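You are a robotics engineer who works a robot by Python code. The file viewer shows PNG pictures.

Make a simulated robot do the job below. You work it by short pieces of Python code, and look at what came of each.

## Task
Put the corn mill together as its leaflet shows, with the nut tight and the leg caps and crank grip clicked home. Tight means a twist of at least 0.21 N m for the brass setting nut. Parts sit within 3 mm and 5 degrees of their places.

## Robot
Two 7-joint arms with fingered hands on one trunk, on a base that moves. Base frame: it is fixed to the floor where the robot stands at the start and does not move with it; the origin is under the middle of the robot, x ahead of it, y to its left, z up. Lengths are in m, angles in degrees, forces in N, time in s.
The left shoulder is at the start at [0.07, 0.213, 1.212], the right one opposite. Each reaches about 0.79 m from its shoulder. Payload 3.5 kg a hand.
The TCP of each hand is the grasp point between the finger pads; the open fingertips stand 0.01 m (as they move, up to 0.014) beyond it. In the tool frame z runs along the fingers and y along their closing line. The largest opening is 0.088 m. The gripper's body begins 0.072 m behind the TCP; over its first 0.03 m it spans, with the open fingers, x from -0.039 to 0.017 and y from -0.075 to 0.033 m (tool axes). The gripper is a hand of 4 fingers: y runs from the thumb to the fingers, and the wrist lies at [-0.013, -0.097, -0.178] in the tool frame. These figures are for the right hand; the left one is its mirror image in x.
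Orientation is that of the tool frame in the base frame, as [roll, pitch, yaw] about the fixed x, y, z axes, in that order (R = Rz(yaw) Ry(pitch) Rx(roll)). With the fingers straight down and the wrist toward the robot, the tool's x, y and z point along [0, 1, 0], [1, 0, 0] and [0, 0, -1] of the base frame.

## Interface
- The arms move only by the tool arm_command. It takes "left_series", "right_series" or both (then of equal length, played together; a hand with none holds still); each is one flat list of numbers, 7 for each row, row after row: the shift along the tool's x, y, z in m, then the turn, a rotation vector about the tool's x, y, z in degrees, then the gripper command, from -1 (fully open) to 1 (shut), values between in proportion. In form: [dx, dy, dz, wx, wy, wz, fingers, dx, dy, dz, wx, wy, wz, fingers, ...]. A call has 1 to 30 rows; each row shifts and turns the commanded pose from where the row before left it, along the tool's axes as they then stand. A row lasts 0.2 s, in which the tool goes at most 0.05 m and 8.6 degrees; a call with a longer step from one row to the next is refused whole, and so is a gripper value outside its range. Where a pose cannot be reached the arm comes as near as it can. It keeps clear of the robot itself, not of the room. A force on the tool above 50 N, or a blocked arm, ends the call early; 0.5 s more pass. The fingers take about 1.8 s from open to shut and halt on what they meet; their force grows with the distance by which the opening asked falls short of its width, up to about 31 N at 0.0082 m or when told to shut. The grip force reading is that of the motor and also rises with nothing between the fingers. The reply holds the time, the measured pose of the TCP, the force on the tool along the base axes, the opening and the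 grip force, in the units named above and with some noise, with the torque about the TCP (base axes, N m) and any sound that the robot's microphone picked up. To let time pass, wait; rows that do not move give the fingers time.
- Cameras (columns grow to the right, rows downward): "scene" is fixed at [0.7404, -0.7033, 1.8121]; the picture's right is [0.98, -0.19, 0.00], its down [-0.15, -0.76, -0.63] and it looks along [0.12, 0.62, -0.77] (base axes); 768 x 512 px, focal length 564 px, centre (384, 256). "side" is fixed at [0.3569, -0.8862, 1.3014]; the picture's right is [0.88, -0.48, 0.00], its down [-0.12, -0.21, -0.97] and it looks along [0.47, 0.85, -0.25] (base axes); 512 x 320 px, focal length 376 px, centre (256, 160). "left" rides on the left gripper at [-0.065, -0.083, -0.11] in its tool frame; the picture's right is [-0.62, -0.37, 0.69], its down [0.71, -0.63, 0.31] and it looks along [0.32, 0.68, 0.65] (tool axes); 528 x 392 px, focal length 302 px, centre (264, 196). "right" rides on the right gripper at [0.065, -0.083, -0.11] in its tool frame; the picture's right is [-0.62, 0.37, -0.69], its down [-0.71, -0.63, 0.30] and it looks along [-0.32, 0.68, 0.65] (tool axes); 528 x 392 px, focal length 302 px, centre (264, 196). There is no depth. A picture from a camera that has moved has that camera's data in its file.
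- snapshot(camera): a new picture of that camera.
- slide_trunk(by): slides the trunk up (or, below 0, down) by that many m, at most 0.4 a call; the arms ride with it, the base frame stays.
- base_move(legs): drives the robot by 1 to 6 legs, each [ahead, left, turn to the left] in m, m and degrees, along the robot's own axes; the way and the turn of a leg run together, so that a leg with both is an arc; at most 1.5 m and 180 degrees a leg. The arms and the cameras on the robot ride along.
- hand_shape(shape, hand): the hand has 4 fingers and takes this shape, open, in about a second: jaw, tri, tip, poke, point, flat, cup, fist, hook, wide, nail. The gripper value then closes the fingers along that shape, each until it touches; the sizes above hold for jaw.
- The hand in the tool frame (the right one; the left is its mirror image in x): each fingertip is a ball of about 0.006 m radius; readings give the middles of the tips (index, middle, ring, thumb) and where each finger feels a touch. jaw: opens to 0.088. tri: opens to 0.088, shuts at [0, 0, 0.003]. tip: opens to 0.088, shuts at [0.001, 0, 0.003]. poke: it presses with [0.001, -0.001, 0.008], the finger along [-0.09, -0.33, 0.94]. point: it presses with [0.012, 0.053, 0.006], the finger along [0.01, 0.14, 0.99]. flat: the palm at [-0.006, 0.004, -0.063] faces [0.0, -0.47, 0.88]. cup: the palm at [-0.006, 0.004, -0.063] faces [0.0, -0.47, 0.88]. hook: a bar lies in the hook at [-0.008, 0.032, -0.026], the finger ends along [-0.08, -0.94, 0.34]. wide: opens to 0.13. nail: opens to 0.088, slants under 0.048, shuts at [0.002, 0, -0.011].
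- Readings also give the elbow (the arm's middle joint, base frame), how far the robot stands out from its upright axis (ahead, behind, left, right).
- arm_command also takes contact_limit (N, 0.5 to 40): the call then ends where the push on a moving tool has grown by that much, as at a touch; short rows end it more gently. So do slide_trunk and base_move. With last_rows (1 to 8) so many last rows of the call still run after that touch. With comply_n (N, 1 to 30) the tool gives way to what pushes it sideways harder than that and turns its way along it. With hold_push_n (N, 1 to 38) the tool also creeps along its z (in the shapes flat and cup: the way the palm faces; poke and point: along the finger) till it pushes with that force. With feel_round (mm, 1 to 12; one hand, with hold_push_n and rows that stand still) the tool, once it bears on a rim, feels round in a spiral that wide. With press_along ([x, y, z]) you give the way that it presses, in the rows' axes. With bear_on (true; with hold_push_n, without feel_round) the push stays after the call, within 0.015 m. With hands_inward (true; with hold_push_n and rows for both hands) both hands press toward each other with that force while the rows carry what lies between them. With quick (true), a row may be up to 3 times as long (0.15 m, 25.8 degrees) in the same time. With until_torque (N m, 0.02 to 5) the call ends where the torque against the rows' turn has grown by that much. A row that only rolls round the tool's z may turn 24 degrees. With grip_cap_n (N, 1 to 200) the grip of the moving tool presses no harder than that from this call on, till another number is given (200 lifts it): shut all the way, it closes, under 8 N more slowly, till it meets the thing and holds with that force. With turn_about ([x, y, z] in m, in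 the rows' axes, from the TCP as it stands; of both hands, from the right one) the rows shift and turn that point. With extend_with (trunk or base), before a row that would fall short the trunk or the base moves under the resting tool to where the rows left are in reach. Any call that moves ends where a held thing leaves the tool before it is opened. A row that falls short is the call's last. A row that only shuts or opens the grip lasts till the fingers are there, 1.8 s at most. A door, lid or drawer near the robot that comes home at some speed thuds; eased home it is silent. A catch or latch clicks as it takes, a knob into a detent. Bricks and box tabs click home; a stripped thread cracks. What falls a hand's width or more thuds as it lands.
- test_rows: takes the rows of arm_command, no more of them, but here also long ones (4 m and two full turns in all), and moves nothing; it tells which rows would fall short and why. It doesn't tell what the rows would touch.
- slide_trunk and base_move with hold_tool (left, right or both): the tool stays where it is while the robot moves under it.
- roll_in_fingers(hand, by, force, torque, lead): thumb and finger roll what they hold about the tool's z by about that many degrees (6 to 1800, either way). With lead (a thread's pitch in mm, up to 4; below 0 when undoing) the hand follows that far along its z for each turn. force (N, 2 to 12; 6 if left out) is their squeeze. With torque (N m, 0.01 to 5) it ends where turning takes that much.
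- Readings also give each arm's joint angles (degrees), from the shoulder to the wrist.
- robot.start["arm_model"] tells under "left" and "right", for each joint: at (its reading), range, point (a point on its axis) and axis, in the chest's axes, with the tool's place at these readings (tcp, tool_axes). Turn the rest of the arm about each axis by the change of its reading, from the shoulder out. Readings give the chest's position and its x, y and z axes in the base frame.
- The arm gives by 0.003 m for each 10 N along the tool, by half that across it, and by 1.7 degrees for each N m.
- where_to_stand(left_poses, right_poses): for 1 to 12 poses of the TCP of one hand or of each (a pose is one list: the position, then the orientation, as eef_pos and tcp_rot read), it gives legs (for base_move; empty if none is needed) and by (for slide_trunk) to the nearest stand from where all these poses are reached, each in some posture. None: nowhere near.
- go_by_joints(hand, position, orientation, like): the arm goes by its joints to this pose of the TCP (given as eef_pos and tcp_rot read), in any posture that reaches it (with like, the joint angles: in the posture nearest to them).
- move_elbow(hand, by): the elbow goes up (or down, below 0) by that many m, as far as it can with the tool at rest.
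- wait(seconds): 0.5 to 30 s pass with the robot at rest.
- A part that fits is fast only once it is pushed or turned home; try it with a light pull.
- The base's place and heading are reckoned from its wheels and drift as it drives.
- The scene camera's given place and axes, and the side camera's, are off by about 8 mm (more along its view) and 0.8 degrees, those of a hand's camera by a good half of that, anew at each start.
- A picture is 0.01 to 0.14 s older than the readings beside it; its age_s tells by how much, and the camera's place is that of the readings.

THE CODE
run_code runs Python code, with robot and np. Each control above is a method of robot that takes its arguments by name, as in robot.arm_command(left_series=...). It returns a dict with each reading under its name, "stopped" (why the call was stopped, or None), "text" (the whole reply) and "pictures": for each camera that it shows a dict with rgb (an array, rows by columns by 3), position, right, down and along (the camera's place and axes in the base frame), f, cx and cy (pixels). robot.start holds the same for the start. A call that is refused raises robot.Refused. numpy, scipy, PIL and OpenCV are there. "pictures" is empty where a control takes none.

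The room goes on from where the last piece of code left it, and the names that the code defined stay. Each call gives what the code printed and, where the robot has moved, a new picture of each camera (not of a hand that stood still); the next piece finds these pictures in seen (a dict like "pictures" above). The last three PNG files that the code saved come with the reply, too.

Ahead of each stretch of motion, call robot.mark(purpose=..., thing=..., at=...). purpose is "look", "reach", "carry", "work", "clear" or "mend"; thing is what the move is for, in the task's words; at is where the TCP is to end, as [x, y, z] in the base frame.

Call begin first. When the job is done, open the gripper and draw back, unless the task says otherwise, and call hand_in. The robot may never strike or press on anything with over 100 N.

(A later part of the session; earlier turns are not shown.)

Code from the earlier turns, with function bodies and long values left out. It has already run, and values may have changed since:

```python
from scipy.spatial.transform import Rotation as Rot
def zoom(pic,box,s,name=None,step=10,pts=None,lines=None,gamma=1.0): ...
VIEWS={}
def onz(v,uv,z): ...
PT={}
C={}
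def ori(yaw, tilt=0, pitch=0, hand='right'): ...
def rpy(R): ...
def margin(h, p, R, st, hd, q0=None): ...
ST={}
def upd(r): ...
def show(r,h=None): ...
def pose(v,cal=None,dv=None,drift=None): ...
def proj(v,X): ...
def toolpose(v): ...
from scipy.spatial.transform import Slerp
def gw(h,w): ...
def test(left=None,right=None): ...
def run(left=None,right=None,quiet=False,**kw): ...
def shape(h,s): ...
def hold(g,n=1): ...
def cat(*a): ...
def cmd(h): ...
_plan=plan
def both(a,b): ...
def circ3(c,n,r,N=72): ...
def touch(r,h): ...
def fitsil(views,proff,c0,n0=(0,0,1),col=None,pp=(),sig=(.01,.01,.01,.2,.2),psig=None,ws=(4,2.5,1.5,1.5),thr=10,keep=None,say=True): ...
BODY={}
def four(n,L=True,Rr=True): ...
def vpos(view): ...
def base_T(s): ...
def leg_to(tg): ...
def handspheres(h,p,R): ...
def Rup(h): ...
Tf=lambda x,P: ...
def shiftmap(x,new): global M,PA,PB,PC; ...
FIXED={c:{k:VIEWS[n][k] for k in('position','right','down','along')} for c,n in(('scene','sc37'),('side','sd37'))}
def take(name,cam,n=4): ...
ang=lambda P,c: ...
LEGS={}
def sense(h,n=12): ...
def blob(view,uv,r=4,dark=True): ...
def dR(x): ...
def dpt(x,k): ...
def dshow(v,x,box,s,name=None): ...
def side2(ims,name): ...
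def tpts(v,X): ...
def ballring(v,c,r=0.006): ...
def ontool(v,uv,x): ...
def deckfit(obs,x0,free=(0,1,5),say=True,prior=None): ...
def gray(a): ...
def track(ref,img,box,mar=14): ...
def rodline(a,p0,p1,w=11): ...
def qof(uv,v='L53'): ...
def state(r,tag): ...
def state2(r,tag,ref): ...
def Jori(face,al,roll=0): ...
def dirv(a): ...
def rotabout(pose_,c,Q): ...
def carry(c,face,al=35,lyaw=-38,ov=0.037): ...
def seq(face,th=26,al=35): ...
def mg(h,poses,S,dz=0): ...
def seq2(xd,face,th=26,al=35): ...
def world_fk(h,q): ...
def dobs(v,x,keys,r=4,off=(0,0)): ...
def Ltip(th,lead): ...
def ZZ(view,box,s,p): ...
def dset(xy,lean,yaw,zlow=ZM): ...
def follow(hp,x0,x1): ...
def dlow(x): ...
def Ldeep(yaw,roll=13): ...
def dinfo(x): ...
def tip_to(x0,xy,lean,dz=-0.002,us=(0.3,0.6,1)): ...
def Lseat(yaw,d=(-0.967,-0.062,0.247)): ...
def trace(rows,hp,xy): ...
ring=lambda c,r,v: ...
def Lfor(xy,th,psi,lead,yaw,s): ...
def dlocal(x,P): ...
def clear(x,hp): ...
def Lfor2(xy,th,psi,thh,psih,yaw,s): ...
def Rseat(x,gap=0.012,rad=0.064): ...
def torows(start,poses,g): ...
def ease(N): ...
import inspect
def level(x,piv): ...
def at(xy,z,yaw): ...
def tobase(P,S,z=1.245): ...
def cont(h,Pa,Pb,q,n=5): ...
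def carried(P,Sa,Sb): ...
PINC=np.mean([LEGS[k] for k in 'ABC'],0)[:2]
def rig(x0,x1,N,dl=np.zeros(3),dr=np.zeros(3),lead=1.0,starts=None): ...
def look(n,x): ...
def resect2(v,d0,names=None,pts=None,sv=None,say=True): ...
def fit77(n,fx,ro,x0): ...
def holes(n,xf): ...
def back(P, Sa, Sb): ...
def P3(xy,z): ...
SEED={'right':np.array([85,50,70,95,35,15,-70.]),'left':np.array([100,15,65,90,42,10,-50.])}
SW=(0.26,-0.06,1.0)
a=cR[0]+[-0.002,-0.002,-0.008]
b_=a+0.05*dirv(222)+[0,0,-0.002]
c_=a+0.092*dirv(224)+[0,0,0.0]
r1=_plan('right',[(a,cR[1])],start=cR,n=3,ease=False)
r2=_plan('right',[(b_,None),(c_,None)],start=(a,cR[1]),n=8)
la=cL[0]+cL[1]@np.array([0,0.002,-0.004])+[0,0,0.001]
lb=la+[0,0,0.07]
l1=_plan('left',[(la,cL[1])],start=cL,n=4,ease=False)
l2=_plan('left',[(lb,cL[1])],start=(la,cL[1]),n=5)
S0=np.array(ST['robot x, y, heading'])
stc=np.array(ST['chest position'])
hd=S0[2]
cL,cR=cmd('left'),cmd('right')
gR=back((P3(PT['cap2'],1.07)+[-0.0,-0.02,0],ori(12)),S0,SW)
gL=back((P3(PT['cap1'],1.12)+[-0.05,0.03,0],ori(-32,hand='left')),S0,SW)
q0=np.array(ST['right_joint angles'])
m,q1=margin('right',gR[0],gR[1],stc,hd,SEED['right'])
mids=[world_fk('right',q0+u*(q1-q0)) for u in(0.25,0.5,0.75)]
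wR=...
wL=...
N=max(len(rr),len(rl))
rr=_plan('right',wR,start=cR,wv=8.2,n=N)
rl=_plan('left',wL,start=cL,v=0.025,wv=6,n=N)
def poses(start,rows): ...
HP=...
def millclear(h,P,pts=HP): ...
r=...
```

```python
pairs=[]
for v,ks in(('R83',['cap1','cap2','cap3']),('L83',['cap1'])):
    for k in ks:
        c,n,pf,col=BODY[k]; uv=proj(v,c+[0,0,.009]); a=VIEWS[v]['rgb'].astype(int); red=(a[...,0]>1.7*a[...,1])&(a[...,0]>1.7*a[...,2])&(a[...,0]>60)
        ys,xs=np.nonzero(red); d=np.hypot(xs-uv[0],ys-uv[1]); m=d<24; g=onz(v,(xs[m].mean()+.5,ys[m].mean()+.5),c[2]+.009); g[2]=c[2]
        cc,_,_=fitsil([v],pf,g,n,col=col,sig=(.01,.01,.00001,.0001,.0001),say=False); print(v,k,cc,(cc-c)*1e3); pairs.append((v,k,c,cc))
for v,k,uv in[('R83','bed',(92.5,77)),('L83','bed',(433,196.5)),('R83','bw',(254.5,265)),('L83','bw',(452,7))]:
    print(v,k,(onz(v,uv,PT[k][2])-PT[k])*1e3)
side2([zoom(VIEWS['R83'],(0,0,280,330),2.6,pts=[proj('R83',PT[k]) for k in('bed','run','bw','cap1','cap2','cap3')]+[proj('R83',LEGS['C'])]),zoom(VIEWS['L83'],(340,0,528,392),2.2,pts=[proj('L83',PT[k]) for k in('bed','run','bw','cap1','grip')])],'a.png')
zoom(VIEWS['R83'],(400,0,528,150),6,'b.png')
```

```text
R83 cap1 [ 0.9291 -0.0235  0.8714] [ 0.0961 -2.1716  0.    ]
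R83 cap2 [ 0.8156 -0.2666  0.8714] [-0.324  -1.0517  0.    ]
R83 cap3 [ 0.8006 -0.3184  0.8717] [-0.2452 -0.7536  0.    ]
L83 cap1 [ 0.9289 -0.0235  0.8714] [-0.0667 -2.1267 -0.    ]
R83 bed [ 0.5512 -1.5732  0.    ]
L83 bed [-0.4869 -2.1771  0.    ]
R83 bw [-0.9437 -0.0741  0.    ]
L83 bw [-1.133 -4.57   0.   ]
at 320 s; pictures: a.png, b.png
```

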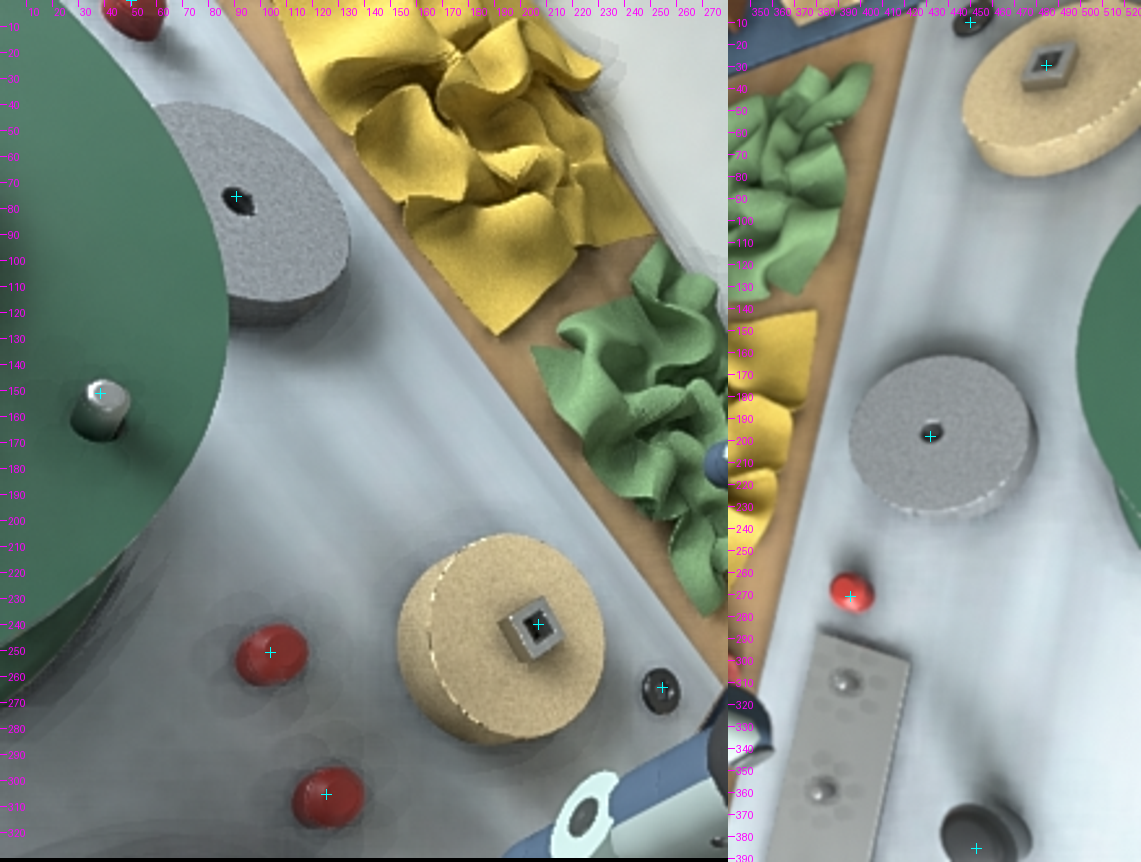

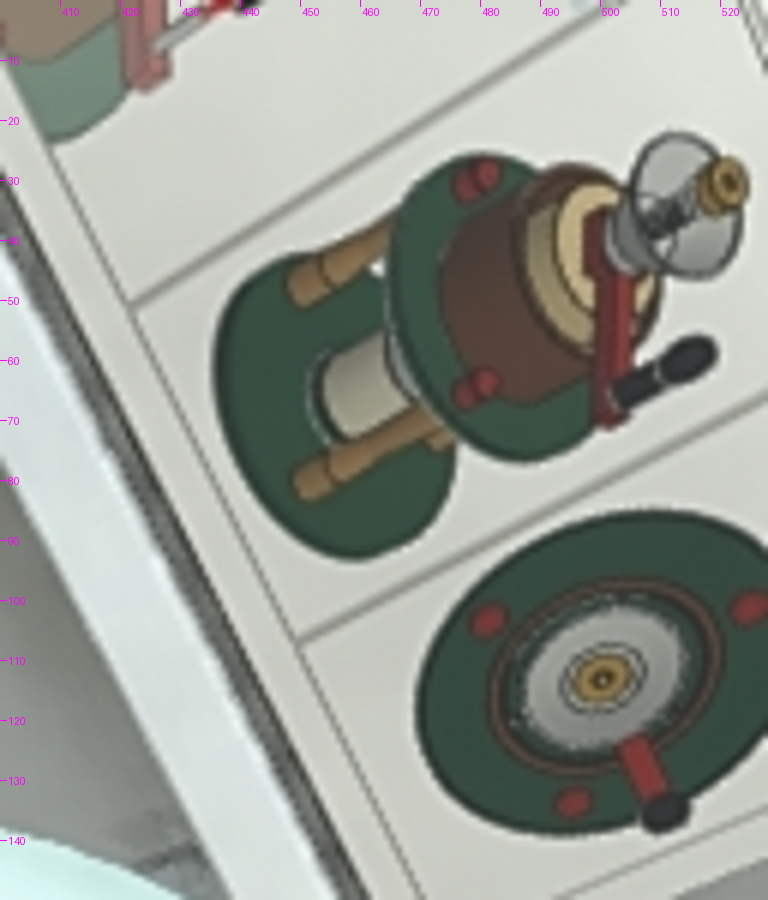

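```python
xs_=(-0.0002,-0.0014,0.0)
shiftmap(xs_,['L83','R83','sd83','sc83'][:2])
for k in FIXED: FIXED[k]['position']=Tf(xs_,FIXED[k]['position'])
for k in LEGS: LEGS[k]=Tf(xs_,LEGS[k])
PINC=np.mean([LEGS[k] for k in 'ABC'],0)[:2]; print(PINC)
print('rack',onz('L83',(381.5,286.5),0.876),onz('L83',(421.5,301),0.876))
def handpts(h,w,shape_='tri'):
    """spheres (x,y,z,r) in the tool frame"""
    y=w/2+0.006; zt=0.003 if w<0.09 else 0.003-(w-0.09)*0.35; S=[]
    def cap(a,b,r0,r1,n=4):
        for u in np.linspace(0,1,n): S.append(np.r_[np.array(a)*(1-u)+np.array(b)*u,r0*(1-u)+r1*u])
    fx_=[0.005,-0.009] if shape_=='tri' else [0.001] if shape_ in('tip','nail') else [0.005,-0.009,-0.023]
    for x in fx_:
        m=np.array([x,0.025,-0.062]); t=np.array([x,y,zt]); d=t-m; L=np.linalg.norm(d); nn=np.array([0,d[2],-d[1]])/L; pip=(m+t)/2+nn*np.sqrt(max(0.0375**2-(L/2)**2,0.004**2))*0.85
        cap(m,pip,.009,.008); cap(pip,t,.008,.006,5)
    if shape_ not in('jaw','wide'):
        for x in ([-0.024] if shape_=='tri' else [-0.009,-0.024]):
            cap((x,.025,-.062),(x,.028,-.026),.009,.008); cap((x,.028,-.026),(x,0,-.026),.008,.007); cap((x,0,-.026),(x,-.005,-.043),.007,.006,2)
    b=np.array([0.004,-0.03,-0.075]); t=np.array([0,-y,zt]); mid=(b+t)/2+[0.002,-0.008,0]
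    cap(b,mid,.015,.011); cap(mid,t,.011,.006,5)
    for x in(-0.026,-0.01,0.005):
        cap((x,0.02,-0.07),(x,-0.045,-0.105),.013,.015,5)
    cap((-0.012,-0.045,-0.105),(-0.013,-0.097,-0.178),.032,.038,5)
    cap((0.065,-0.083,-0.11),(0.02,-0.075,-0.14),.019,.012,4)
    S=np.array(S)
    if h=='left': S[:,0]*=-1
    return S
OB={'deck':(PINC,.0975,.987,.995),'boss':(PINC,.052,.995,1.002),'spindle':(PINC,.005,1.0,1.132),'base':(PINC,.1,.871,.886),
 'hoop':(C['hooptop'][:2],.061,.871,.92),'bed':(PT['bed'][:2],.0425,.871,.893),'run':(PT['run'][:2],.044,.871,.897),'runboss':(PT['run'][:2],.016,.89,.909),
 'grip':(PT['grip'][:2],.013,.871,.927),'spring':(PT['spring'][:2],.008,.871,.9),'hop':(PT['hop'][:2],.042,.871,.908),'cpin':(PT['cpin'][:2],.004,.871,.91),'nut':(PT['nut'][:2],.0125,.871,.885),'mat':(np.array([.8,0]),.6,.8,.871)}
for k in 'ABC': OB['leg'+k]=(LEGS[k][:2],.012,.886,.987); OB['pin'+k]=(LEGS[k][:2],.004,.99,1.007)
for k in('cap1','cap2','cap3'): OB[k]=(PT[k][:2],.0097,.871,.889)
for k in('leg1','leg2','leg3'): OB['rack'+k[-1]]=(PT[k][:2],.004,.871,.897)
def gaps(h,P,w,shape_='tri',skip=(),top=4):
    S=handpts(h,w,shape_); W=P[0]+S[:,:3]@P[1].T; o=[]
    for k,(c,r_,z0,z1) in OB.items():
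        if k in skip: continue
        dr=np.linalg.norm(W[:,:2]-c,axis=1)-r_; dz=np.maximum(z0-W[:,2],W[:,2]-z1)
        d=np.where((dr<0)&(dz<0),np.maximum(dr,dz),np.hypot(np.clip(dr,0,None),np.clip(dz,0,None)))-S[:,3]; o.append((round(d.min()*1e3),k))
    return sorted(o)[:top]
def pathgaps(h,start,rows,w,shape_='tri',skip=()):
    best={}
    for i,P in enumerate(poses(start,rows)):
        for d,k in gaps(h,P,w,shape_,skip,6):
            if k not in best or d<best[k][0]: best[k]=(d,i)
    return sorted([(d,k,i) for k,(d,i) in best.items()])[:5]
def vgaps(h,xy,z,R,w,shape_='tri',skip=(),up=0.13):
    best={}
    for dz in np.arange(0,up,0.01):
        for d,k in gaps(h,(P3(xy,z+dz),R),w,shape_,skip,6): best[k]=min(best.get(k,999),d)
    return sorted((d,k) for k,d in best.items())[:4]
for y in(25,35,45,55,65): print('cap2',y,vgaps('right',PT['cap2'],.8835,ori(y),.032,skip=('cap2','mat')))
for y in(45,55,65,75,85): print('cap3',y,vgaps('right',PT['cap3'],.8835,ori(y),.032,skip=('cap2','cap3','mat')))
for y in(-25,-35,-45,-55): print('cap1',y,vgaps('left',PT['cap1'],.8835,ori(y,hand='left'),.032,skip=('cap1','mat')))
for y in(-15,0,15): print('A',y,vgaps('right',LEGS['A'],1.008,ori(y),.032,skip=('pinA','deck')))
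for y in(20,35,50,65): print('C',y,vgaps('right',LEGS['C'],1.008,ori(y),.032,skip=('pinC','deck')))
for y in(-35,-50,-65): print('B',y,vgaps('left',LEGS['B'],1.008,ori(y,hand='left'),.032,skip=('pinB','deck')))
S=handpts('right',.0825); pR=toolpose('R83'); pL=toolpose('L83')
def drawhand(v,h,P,w,shape_,box,s):
    S=handpts(h,w,shape_); W=P[0]+S[:,:3]@P[1].T; t=pose(v)[1]
    return zoom(VIEWS[v],box,s,lines=[proj(v,circ3(c,(t-c)/np.linalg.norm(t-c),r_,14)) for c,r_ in zip(W,S[:,3])])
side2([drawhand('sc83','left',pL,.0825,'tri',(280,50,430,210),5),drawhand('sd83','left',pL,.0825,'tri',(230,75,345,205),6)],'a.png')
```

```text
[ 0.735  -0.1358]
rack [0.9418 0.0024 0.876 ] [0.8944 0.0018 0.876 ]
cap2 25 [(-7, 'deck'), (11, 'run'), (25, 'hoop'), (26, 'cap3')]
cap2 35 [(11, 'deck'), (15, 'run'), (22, 'cap3'), (23, 'hoop')]
cap2 45 [(18, 'cap3'), (19, 'run'), (23, 'hoop'), (29, 'deck')]
cap2 55 [(15, 'cap3'), (21, 'run'), (24, 'hoop'), (32, 'deck')]
cap2 65 [(12, 'cap3'), (21, 'run'), (26, 'deck'), (26, 'hoop')]
cap3 45 [(-8, 'hoop'), (9, 'run'), (31, 'runboss'), (71, 'deck')]
cap3 55 [(-4, 'hoop'), (10, 'run'), (33, 'runboss'), (64, 'deck')]
cap3 65 [(1, 'hoop'), (12, 'run'), (36, 'runboss'), (59, 'deck')]
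cap3 75 [(6, 'hoop'), (16, 'run'), (41, 'runboss'), (55, 'deck')]
cap3 85 [(12, 'hoop'), (19, 'run'), (44, 'runboss'), (51, 'deck')]
cap1 -25 [(11, 'deck'), (25, 'rack3'), (28, 'legA'), (35, 'pinA')]
cap1 -35 [(21, 'rack3'), (23, 'deck'), (34, 'legA'), (35, 'bed')]
cap1 -45 [(17, 'rack3'), (30, 'bed'), (38, 'deck'), (46, 'legA')]
cap1 -55 [(13, 'rack3'), (25, 'bed'), (55, 'deck'), (58, 'grip')]
A -15 [(15, 'legA'), (19, 'boss'), (32, 'spindle'), (97, 'legC')]
A 0 [(14, 'boss'), (15, 'legA'), (22, 'spindle'), (101, 'legB')]
A 15 [(8, 'boss'), (8, 'spindle'), (15, 'legA'), (97, 'legB')]
C 20 [(15, 'legC'), (18, 'boss'), (43, 'spindle'), (96, 'pinB')]
C 35 [(15, 'legC'), (17, 'boss'), (54, 'spindle'), (103, 'legA')]
C 50 [(11, 'boss'), (15, 'legC'), (51, 'spindle'), (97, 'legA')]
C 65 [(6, 'boss'), (15, 'legC'), (46, 'spindle'), (92, 'legA')]
B -35 [(-1, 'boss'), (15, 'legB'), (28, 'spindle'), (87, 'pinC')]
B -50 [(2, 'boss'), (15, 'legB'), (27, 'spindle'), (88, 'pinC')]
B -65 [(6, 'boss'), (15, 'legB'), (29, 'spindle'), (89, 'pinC')]
at 320 s; pictures: a.png
```

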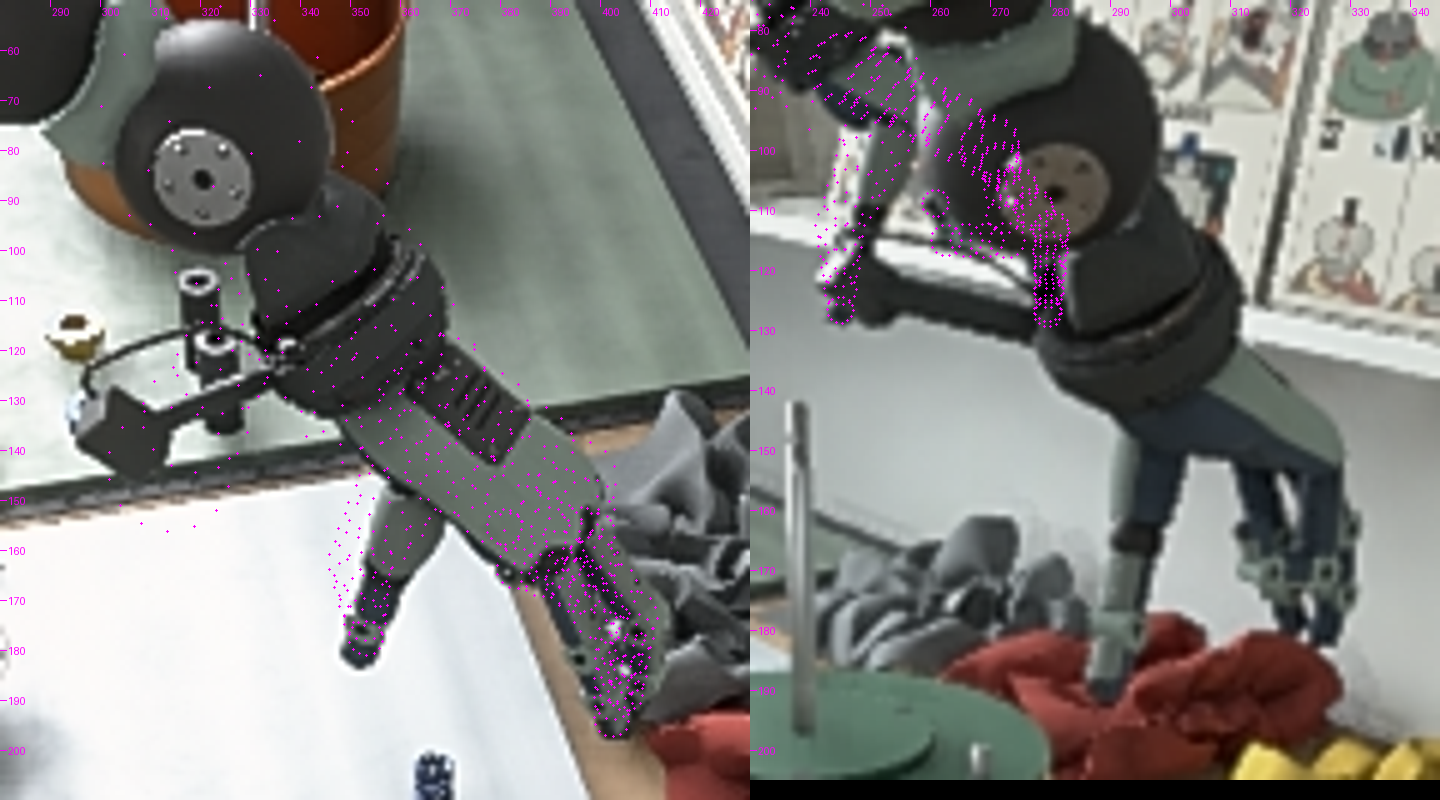

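```python
src=inspect.getsource(handpts)
src=src.replace("b=np.array([0.004,-0.03,-0.075]); t=np.array([0,-y,zt]); mid=(b+t)/2+[0.002,-0.008,0]","b=np.array([0.002,-0.028,-0.075]); t=np.array([0,-y,zt]); mid=(b+t)/2+[0.002,-0.003-max(0,0.05-y)*0.25,0]").replace("cap(b,mid,.015,.011); cap(mid,t,.011,.006,5)","cap(b,mid,.013,.009); cap(mid,t,.009,.006,5)")
src=src.replace("cap((0.065,-0.083,-0.11),(0.02,-0.075,-0.14),.019,.012,4)","cap((0.07,-0.093,-0.119),(0.02,-0.075,-0.125),.021,.01,4)").replace("cap((-0.012,-0.045,-0.105),(-0.013,-0.097,-0.178),.032,.038,5)","cap((-0.012,-0.058,-0.118),(-0.013,-0.097,-0.178),.034,.04,5)")
exec(src); HSRC=src
side2([drawhand('sc83','left',pL,.0825,'tri',(280,50,430,210),5),drawhand('sd83','right',pR,.0825,'tri',(230,75,345,205),6)],'a.png')
for y in(35,45,55): print('cap2',y,vgaps('right',PT['cap2'],.8835,ori(y),.032,skip=('cap2','mat')))
for y in(55,65,75,85): print('cap3',y,vgaps('right',PT['cap3'],.8835,ori(y),.030,skip=('cap2','cap3','mat')))
for y in(-35,-45,-55): print('cap1',y,vgaps('left',PT['cap1'],.8835,ori(y,hand='left'),.032,skip=('cap1','mat')))
stw=np.array(ST['chest position']); hd=ST['robot x, y, heading'][2]
for nm,h,p,ys in(('cap3','right',P3(PT['cap3'],.8835),(65,75,85)),('A','right',P3(LEGS['A'],1.02),(-10,0,10)),('B','left',P3(LEGS['B'],1.02),(-50,-65,-80)),('cap1','left',P3(PT['cap1'],.8835),(-45,))):
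    for y in ys:
        m,q=margin(h,p,ori(y,hand=h),stw,hd,np.array(ST[h+'_joint angles'])); print(nm,y,int(m),np.round(q))
```

```text
cap2 35 [(14, 'deck'), (15, 'run'), (22, 'cap3'), (24, 'hoop')]
cap2 45 [(18, 'cap3'), (19, 'run'), (24, 'hoop'), (33, 'deck')]
cap2 55 [(15, 'cap3'), (21, 'run'), (26, 'hoop'), (32, 'deck')]
cap3 55 [(-2, 'hoop'), (10, 'run'), (33, 'runboss'), (65, 'deck')]
cap3 65 [(3, 'hoop'), (12, 'run'), (36, 'runboss'), (59, 'deck')]
cap3 75 [(9, 'hoop'), (16, 'run'), (41, 'runboss'), (55, 'deck')]
cap3 85 [(15, 'hoop'), (19, 'run'), (44, 'runboss'), (52, 'deck')]
cap1 -35 [(16, 'deck'), (22, 'rack3'), (27, 'legA'), (32, 'pinA')]
cap1 -45 [(17, 'rack3'), (30, 'bed'), (34, 'deck'), (42, 'legA')]
cap1 -55 [(13, 'rack3'), (25, 'bed'), (53, 'deck'), (60, 'grip')]
cap3 65 66 [  97.   44.   42.   77.   12.  -28. -106.]
cap3 75 62 [  98.   40.   35.   72.    6.  -38. -108.]
cap3 85 57 [  98.   35.   29.   65.   -2.  -47. -110.]
A -10 18 [118.  -2.  58.  98.  66.  11.  19.]
A 0 24 [118.   2.  58. 101.  59.  15.   8.]
A 10 29 [118.   7.  57. 104.  52.  16.  -4.]
B -50 26 [100.  14.  82. 117.  57.  22. -41.]
B -65 30 [ 95.  19.  86. 114.  54.  14. -63.]
B -80 34 [ 96.  20.  84. 110.  48.   2. -80.]
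cap1 -45 24 [ 82.   2.  54.  32.  21. -24. -79.]
at 320 s; pictures: a.png
```

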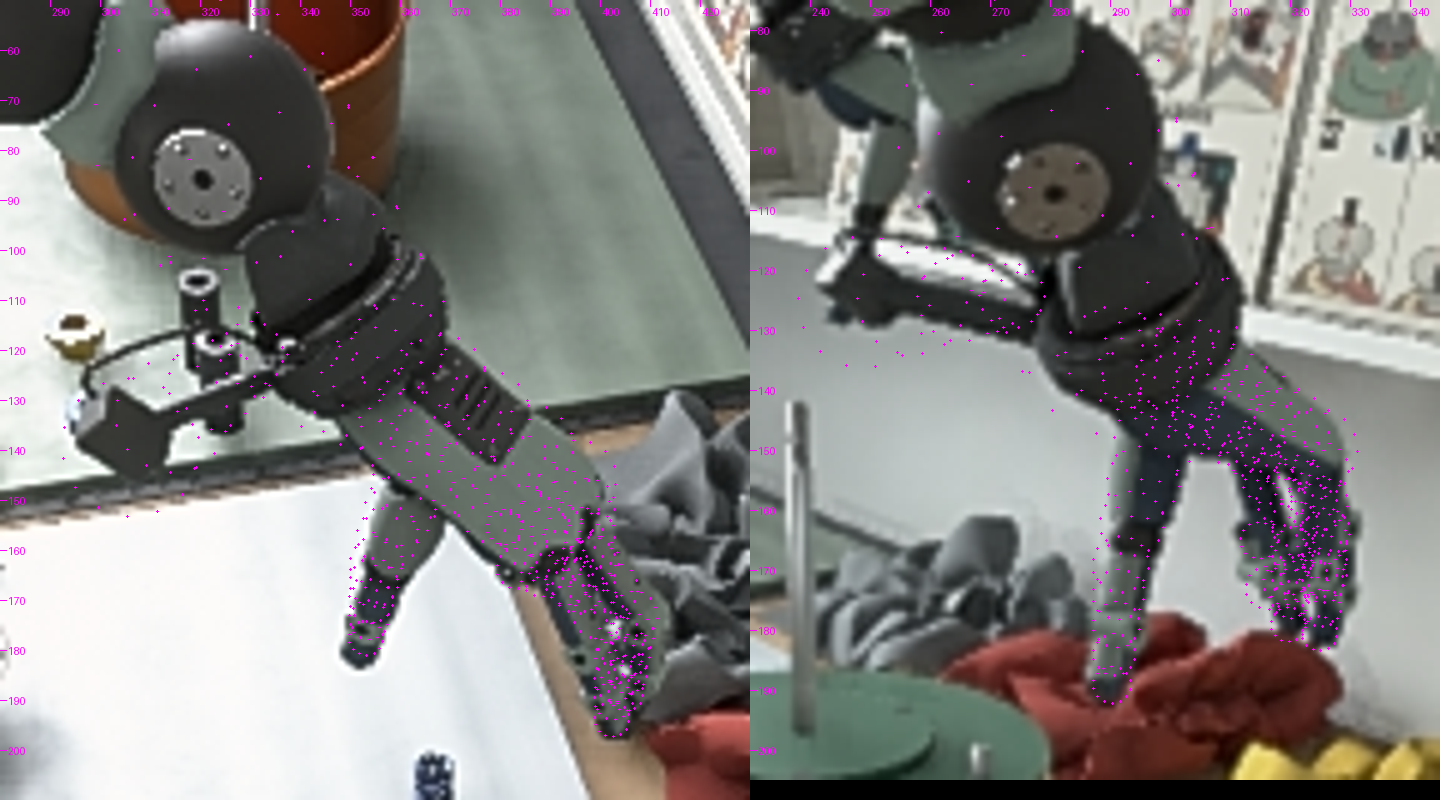

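```python
cL,cR=cmd('left'),cmd('right')
tR=(P3(PT['cap2'],.915),ori(45)); tL=(P3(PT['cap1'],.915),ori(-45,hand='left'))
wR=[(P3(PT['cap2']+[0,-0.008,0],1.0),ori(44)),tR]; wL=[(P3(PT['cap1']+[-0.008,0.003,0],1.01),ori(-44,hand='left')),tL]
rl,rr=both(dict(way=wL,g=gw('left',.032),start=cL,gspan=(0,.6)),dict(way=wR,g=gw('right',.032),start=cR,gspan=(0,.6)))
print(len(rl),pathgaps('right',cR,rr,.05),pathgaps('left',cL,rl,.05)); t=test(left=rl,right=rr)
robot.mark(purpose='reach',thing='leg cap',at=[float(v) for v in tR[0]])
r=run(left=rl,right=rr); touch(r,'left'); touch(r,'right')
four('84')
CAPPF=BODY['cap1'][2]; RED=BODY['cap1'][3]
for v,k in(('R84','cap2'),('R84','cap3'),('L84','cap1')):
    c=BODY[k][0]; cc,_,_=fitsil([v],CAPPF,c,col=RED,sig=(.01,.01,.00001,.0001,.0001)); print(v,k,(cc-c)*1e3)
```

```text
10 [(25, 'cap2', 9), (25, 'cap3', 9), (29, 'hoop', 9), (35, 'deck', 9), (35, 'mat', 9)] [(20, 'rack3', 9), (25, 'cap1', 9), (35, 'bed', 9), (35, 'mat', 9), (46, 'deck', 9)]
TEST every row is in reach
left fingertips at the last pose, as now bent (base frame): [[0.959, -0.063, 0.913], [0.969, -0.052, 0.912], [0.94, -0.004, 0.959], [0.891, 0.006, 0.912]]
right fingertips at the last pose, as now bent (base frame): [[0.845, -0.227, 0.913], [0.856, -0.237, 0.912], [0.826, -0.286, 0.962], [0.78, -0.302, 0.915]]
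t 322.1 stopped None
  > left joints allow a turn about the tool's z of: [10.0, -70.0]
  > right joints allow a turn about the tool's z of: [140.0, -100.0]
  left [0.9291, -0.0228, 0.9159] [-179.8, -0.1, 45.1] F [-0.8, 0.6, 0.1] T [0.04, 0.03, 0.0] w 0.03 g 0.1 q [96.0, -3.3, 12.3, 45.0, -13.4, -22.4, -35.1] el [0.6237, 0.1251, 1.2504]
   cam-tcp [ 0.9277 -0.0224  0.9143] [-179.74   -0.03   45.06]
t 322.1 stopped None
  > left joints allow a turn about the tool's z of: [10.0, -70.0]
  > right joints allow a turn about the tool's z of: [140.0, -100.0]
  right [0.8137, -0.2658, 0.9154] [-179.9, 0.1, 135.1] F [0.2, -0.8, -0.1] T [0.01, 0.0, 0.01] w 0.0319 g 0.1 q [104.7, 41.4, 40.9, 91.0, 13.4, -6.0, -81.4] el [0.5573, -0.4569, 1.2884]
   cam-tcp [ 0.8138 -0.265   0.9144] [-179.88    0.38  134.99]
[[-0.0071, 0.0223, 0.0037], [0.0071, 0.0213, 0.0039], [0.0209, -0.0058, -0.0461], [-0.0009, -0.0225, 0.0035]] []
[[0.0074, 0.0219, 0.0039], [-0.008, 0.0225, 0.0028], [-0.0209, -0.0065, -0.0462], [-0.0001, -0.0237, 0.0019]] []
c [ 0.8158 -0.2659  0.8714] lean [-0.  0.] pp [] +- [0.1  0.09 0.01 0.01 0.01]
    {'R84': (96, 0.13)}
R84 cap2 [-0.0169  1.0759 -0.    ]
c [ 0.8005 -0.3177  0.8717] lean [0. 0.] pp [] +- [0.08 0.07 0.01 0.01 0.01]
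    {'R84': (107, 0.16)}
R84 cap3 [-0.154   1.3923 -0.0001]
c [ 0.9287 -0.0218  0.8714] lean [ 0. -0.] pp [] +- [0.1  0.09 0.01 0.01 0.01]
    {'L84': (84, 0.11)}
L84 cap1 [-0.0535  0.9421  0.0001]
at 322 s; pictures: scene, right, left, side
```

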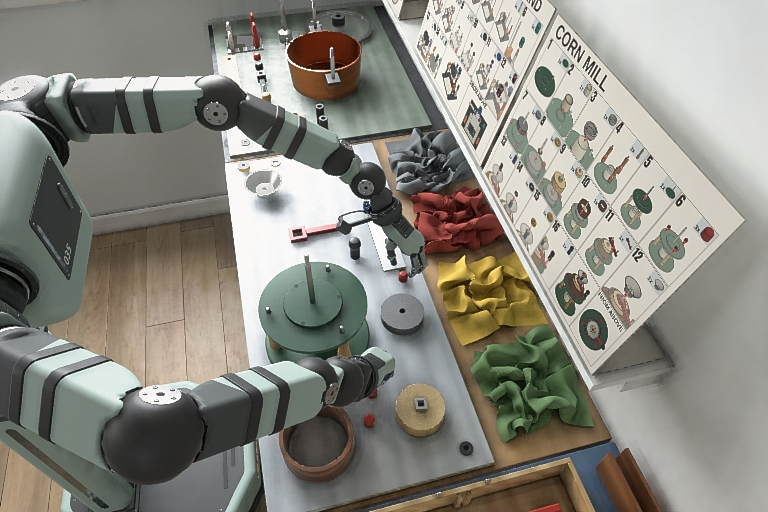

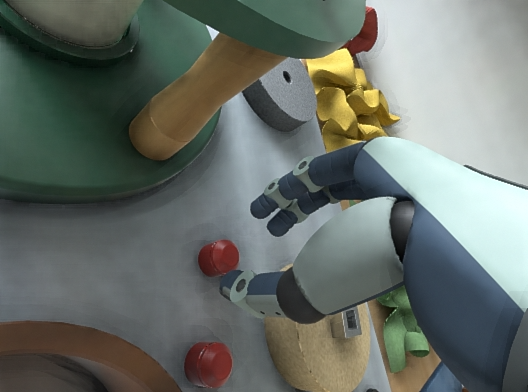

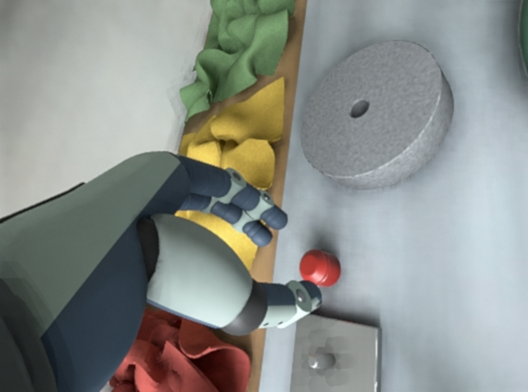

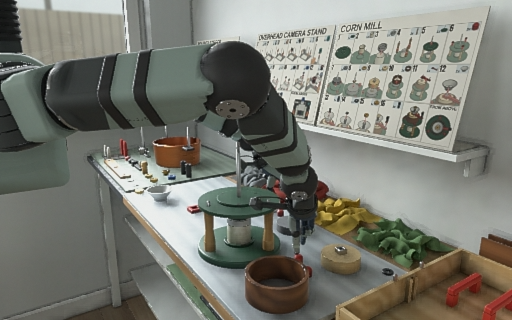

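```python
def grows(h,view,tgt,R,w,n=None,off=(0,0,0),v=0.012):
    pc,Rc=cmd(h); err=vpos(view)-pc; err[2]*=0.5; print(h,'err',err*1e3)
    t=np.array(tgt)-R@np.array(off)-err; mid=np.r_[t[:2],pc[2]+0.5*(t[2]-pc[2])]
    return _plan(h,[(mid,R),(t,R)],v=v,g=gw(h,w),start=(pc,Rc),n=n)
rr=grows('right','R84',[0.8158,-0.2659,0.884],ori(45),.03,n=4); rl=grows('left','L84',[0.9287,-0.0219,0.884],ori(-45,hand='left'),.029,n=4)
robot.mark(purpose='reach',thing='leg cap',at=[0.8158,-0.2659,0.884])
r=run(left=cat(rl,hold(1.,1)),right=cat(rr,hold(1.,1)),grip_cap_n=9); touch(r,'left'); touch(r,'right')
four('85')
side2([zoom(VIEWS['R85'],(200,170,340,310),5),zoom(VIEWS['L85'],(200,170,340,310),5)],'a.png')
```

```text
right err [-1.8588  1.7026 -0.3738]
left err [-1.505  -0.0763 -0.5003]
t 324.9 stopped None
  > left joints allow a turn about the tool's z of: [10.0, -70.0]
  > right joints allow a turn about the tool's z of: [140.0, -80.0]
  left [0.9294, -0.0218, 0.8856] [-179.8, -0.1, 45.1] F [0.2, 0.2, 0.3] T [0.02, 0.0, 0.0] w 0.0106 g 9.3 q [89.2, -3.8, 12.4, 37.0, -13.5, -23.8, -35.9] el [0.6215, 0.1185, 1.2189]
   cam-tcp [ 0.9308 -0.0215  0.884 ] [-179.61   -0.12   45.13]
t 324.9 stopped None
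  > left joints allow a turn about the tool's z of: [10.0, -70.0]
  > right joints allow a turn about the tool's z of: [140.0, -80.0]
  right [0.8159, -0.2674, 0.8859] [-179.9, 0.1, 135.1] F [-0.1, 0.0, 0.1] T [0.01, 0.01, 0.0] w 0.011 g 5.9 q [99.8, 39.7, 40.4, 87.1, 9.8, -5.7, -82.4] el [0.5667, -0.4548, 1.2653]
   cam-tcp [ 0.8159 -0.2654  0.8842] [-179.85    0.25  135.04]
[[-0.0077, 0.0119, 0.0033], [0.0081, 0.0115, 0.0032], [0.0221, -0.0052, -0.0501], [-0.0002, -0.0121, 0.0025]] ['left_touch: [[-0.0056, 0.0086, 0.0041], [0.0043, 0.0086, 0.0028], -, [0.0003, -0.0085, 0.0031]]']
[[0.0079, 0.0087, 0.0038], [-0.0078, 0.0112, 0.0028], [-0.0206, -0.0067, -0.0498], [-0.0013, -0.0134, 0.002]] ['right_touch: [[0.0057, 0.0059, 0.0022], [-0.0042, 0.0081, 0.0032], -, [-0.001, -0.0097, 0.0017]]']
at 325 s; pictures: scene, right, left, side, a.png
```

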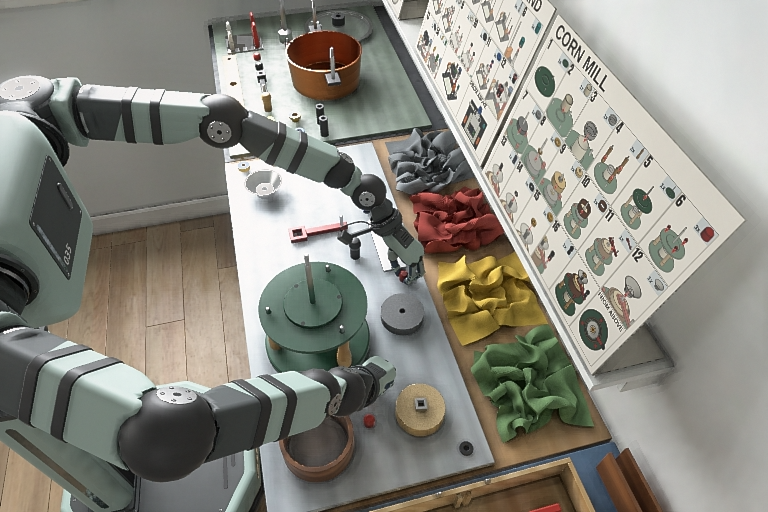

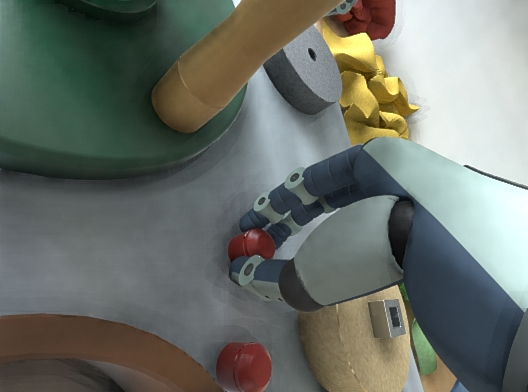

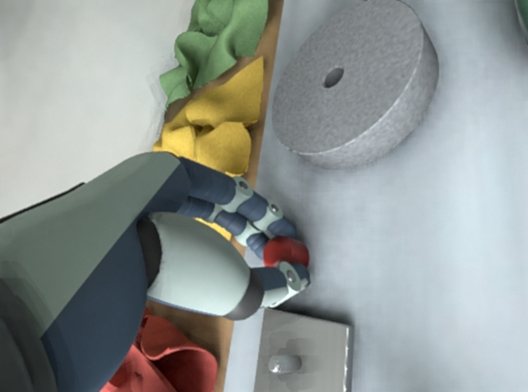

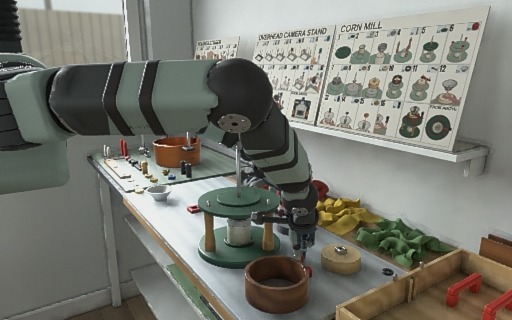

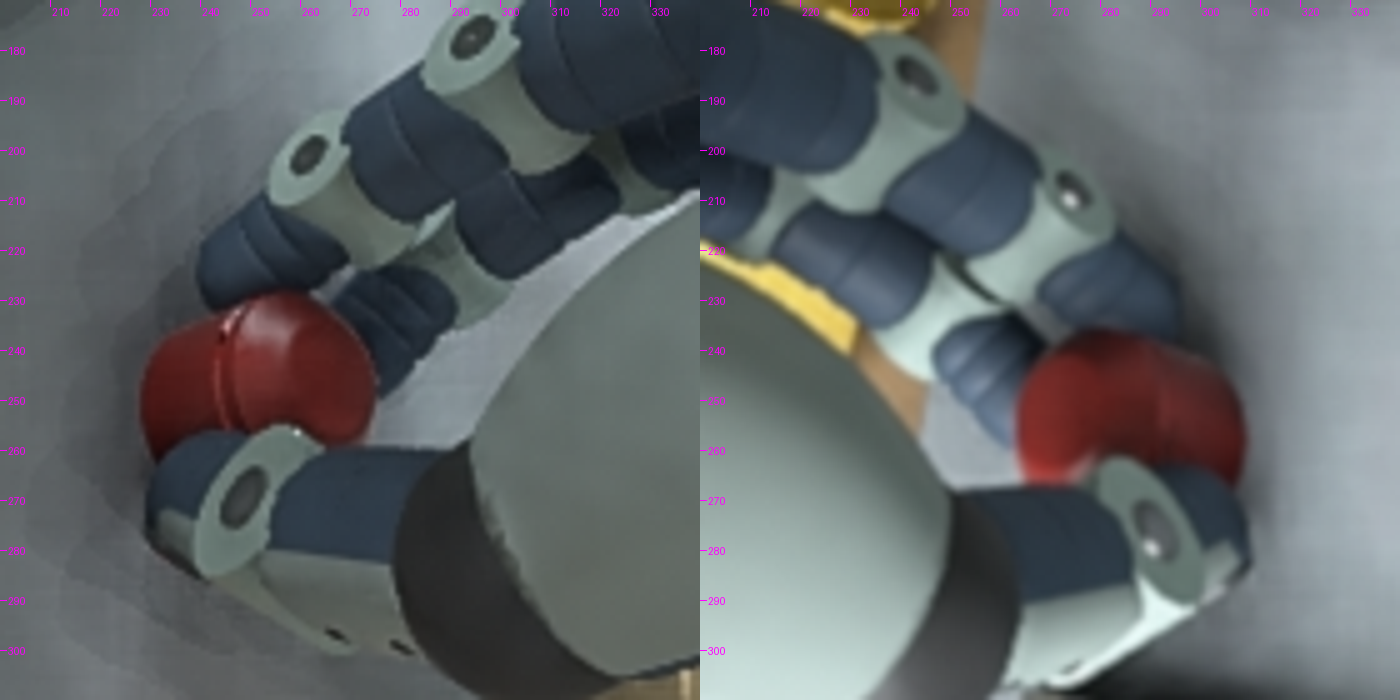

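```python
for v,k in(('R85','cap2'),('L85','cap1')):
    c=BODY[k][0]; cc,nn,_=fitsil([v],CAPPF,c+[0,.001,0],col=RED,sig=(.01,.01,.0003,.1,.1)); p,R=toolpose(v); print(v,'in tool',R.T@(cc-p),R.T@nn)
for k in('cap1','cap2'): OB.pop(k)
cL,cR=cmd('left'),cmd('right')
tR=(P3(LEGS['C'],1.032),ori(40)); tL=(P3(LEGS['B'],1.032),ori(-75,hand='left'))
wR=[(P3(cR[0],0.98),ori(45)),(P3((0.803,-0.243),1.04),ori(43)),tR]
wL=[(P3(cL[0],0.95),None),(P3((0.87,-0.005),1.05),ori(-50,hand='left')),(P3((0.74,-0.025),1.065),ori(-62,hand='left')),(P3((0.665,-0.09),1.05),ori(-72,hand='left')),tL]
rl,rr=both(dict(way=wL,start=cL),dict(way=wR,start=cR))
print(len(rl),pathgaps('right',cR,rr,.02),pathgaps('left',cL,rl,.02)); t=test(left=rl,right=rr)
```

```text
c [ 0.8159 -0.2674  0.8715] lean [3.46 3.67] pp [] +- [0.51 0.28 0.28 3.26 1.75]
    {'R85': (71, 0.2)}
R85 in tool [-0.0014 -0.0014  0.0127] [-0.0019  0.0852 -0.9964]
c [ 0.9321 -0.0222  0.8715] lean [ 2.52 -1.18] pp [] +- [0.44 0.49 0.29 2.61 2.59]
    {'L85': (62, 0.17)}
L85 in tool [0.0004 0.0015 0.0124] [ 0.0185  0.0389 -0.9991]
16 [(10, 'mat', 0), (19, 'pinC', 15), (21, 'run', 0), (22, 'cap3', 0), (27, 'hoop', 0)] [(16, 'mat', 0), (19, 'pinB', 15), (22, 'rack3', 0), (25, 'boss', 15), (28, 'deck', 15)]
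TEST every row is in reach
left fingertips at the last pose, as now bent (base frame): [[0.653, -0.154, 1.028], [0.668, -0.15, 1.029], [0.676, -0.129, 1.082], [0.654, -0.129, 1.029]]
right fingertips at the last pose, as now bent (base frame): [[0.778, -0.189, 1.028], [0.79, -0.2, 1.029], [0.785, -0.221, 1.082], [0.766, -0.211, 1.03]]
at 325 s; pictures: scene, side
```

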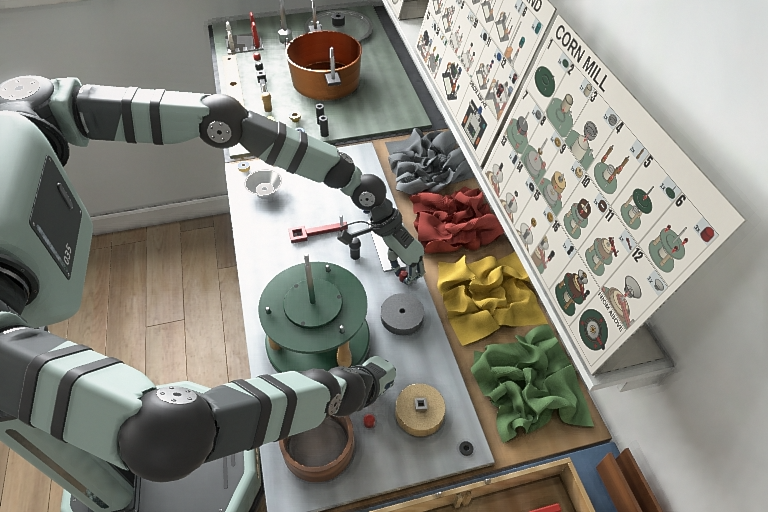

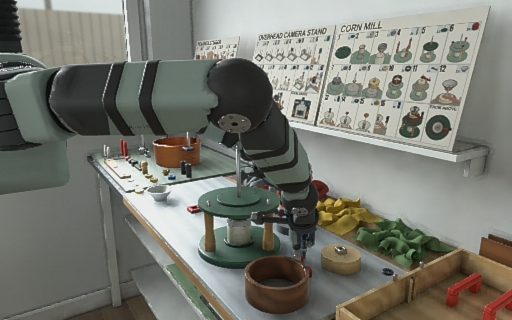

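```python
robot.mark(purpose='carry',thing='leg cap',at=[float(v) for v in tR[0]])
r=run(left=rl,right=rr); touch(r,'left'); touch(r,'right')
four('86')
side2([zoom(VIEWS['R86'],(170,180,310,320),5,pts=[proj('R86',LEGS['C']+[0,0,.002])]),zoom(VIEWS['L86'],(230,180,370,320),5,pts=[proj('L86',LEGS['B']+[0,0,.003])])],'a.png')
side2([zoom(VIEWS['sd86'],(190,160,290,225),8),zoom(VIEWS['sc86'],(245,265,365,350),6)],'b.png')
```

```text
t 329.3 stopped None
  > left joints allow a turn about the tool's z of: [110.0, -20.0]
  > right joints allow a turn about the tool's z of: [80.0, -180.0]
  left [0.6555, -0.1406, 1.0315] [179.8, 0.3, 15.1] F [0.6, 0.0, -1.4] T [-0.01, 0.04, 0.03] w 0.0101 g 8.4 q [140.8, -10.4, 26.0, 114.4, -19.1, -0.9, -45.6] el [0.5293, 0.0815, 1.4507]
   cam-tcp [ 0.6556 -0.1401  1.0294] [179.9    0.3   15.09]
t 329.3 stopped None
  > left joints allow a turn about the tool's z of: [110.0, -20.0]
  > right joints allow a turn about the tool's z of: [80.0, -180.0]
  right [0.7757, -0.202, 1.0314] [179.8, -0.1, 130.2] F [-1.2, 0.0, -1.2] T [-0.02, 0.01, 0.04] w 0.0108 g 6.6 q [123.6, 40.4, 46.0, 110.5, 28.7, 0.8, -61.1] el [0.5365, -0.4532, 1.3641]
   cam-tcp [ 0.7759 -0.2016  1.0302] [179.97   0.01 130.11]
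[[-0.0079, 0.011, 0.0042], [0.0073, 0.0119, 0.003], [0.0211, -0.0038, -0.0552], [0.001, -0.0118, 0.003]] ['left_touch: [[-0.0052, 0.0091, 0.0039], [0.0048, 0.0103, 0.0047], -, [0.0001, -0.0079, 0.0032]]']
[[0.0079, 0.0087, 0.0038], [-0.0078, 0.0112, 0.0028], [-0.0211, -0.0045, -0.0549], [0.0, -0.0135, 0.0024]] ['right_touch: [[0.005, 0.0058, 0.0025], [-0.0054, 0.0078, 0.0035], -, [-0.0003, -0.0103, 0.0024]]']
at 329 s; pictures: scene, right, left, side, a.png, b.png
```

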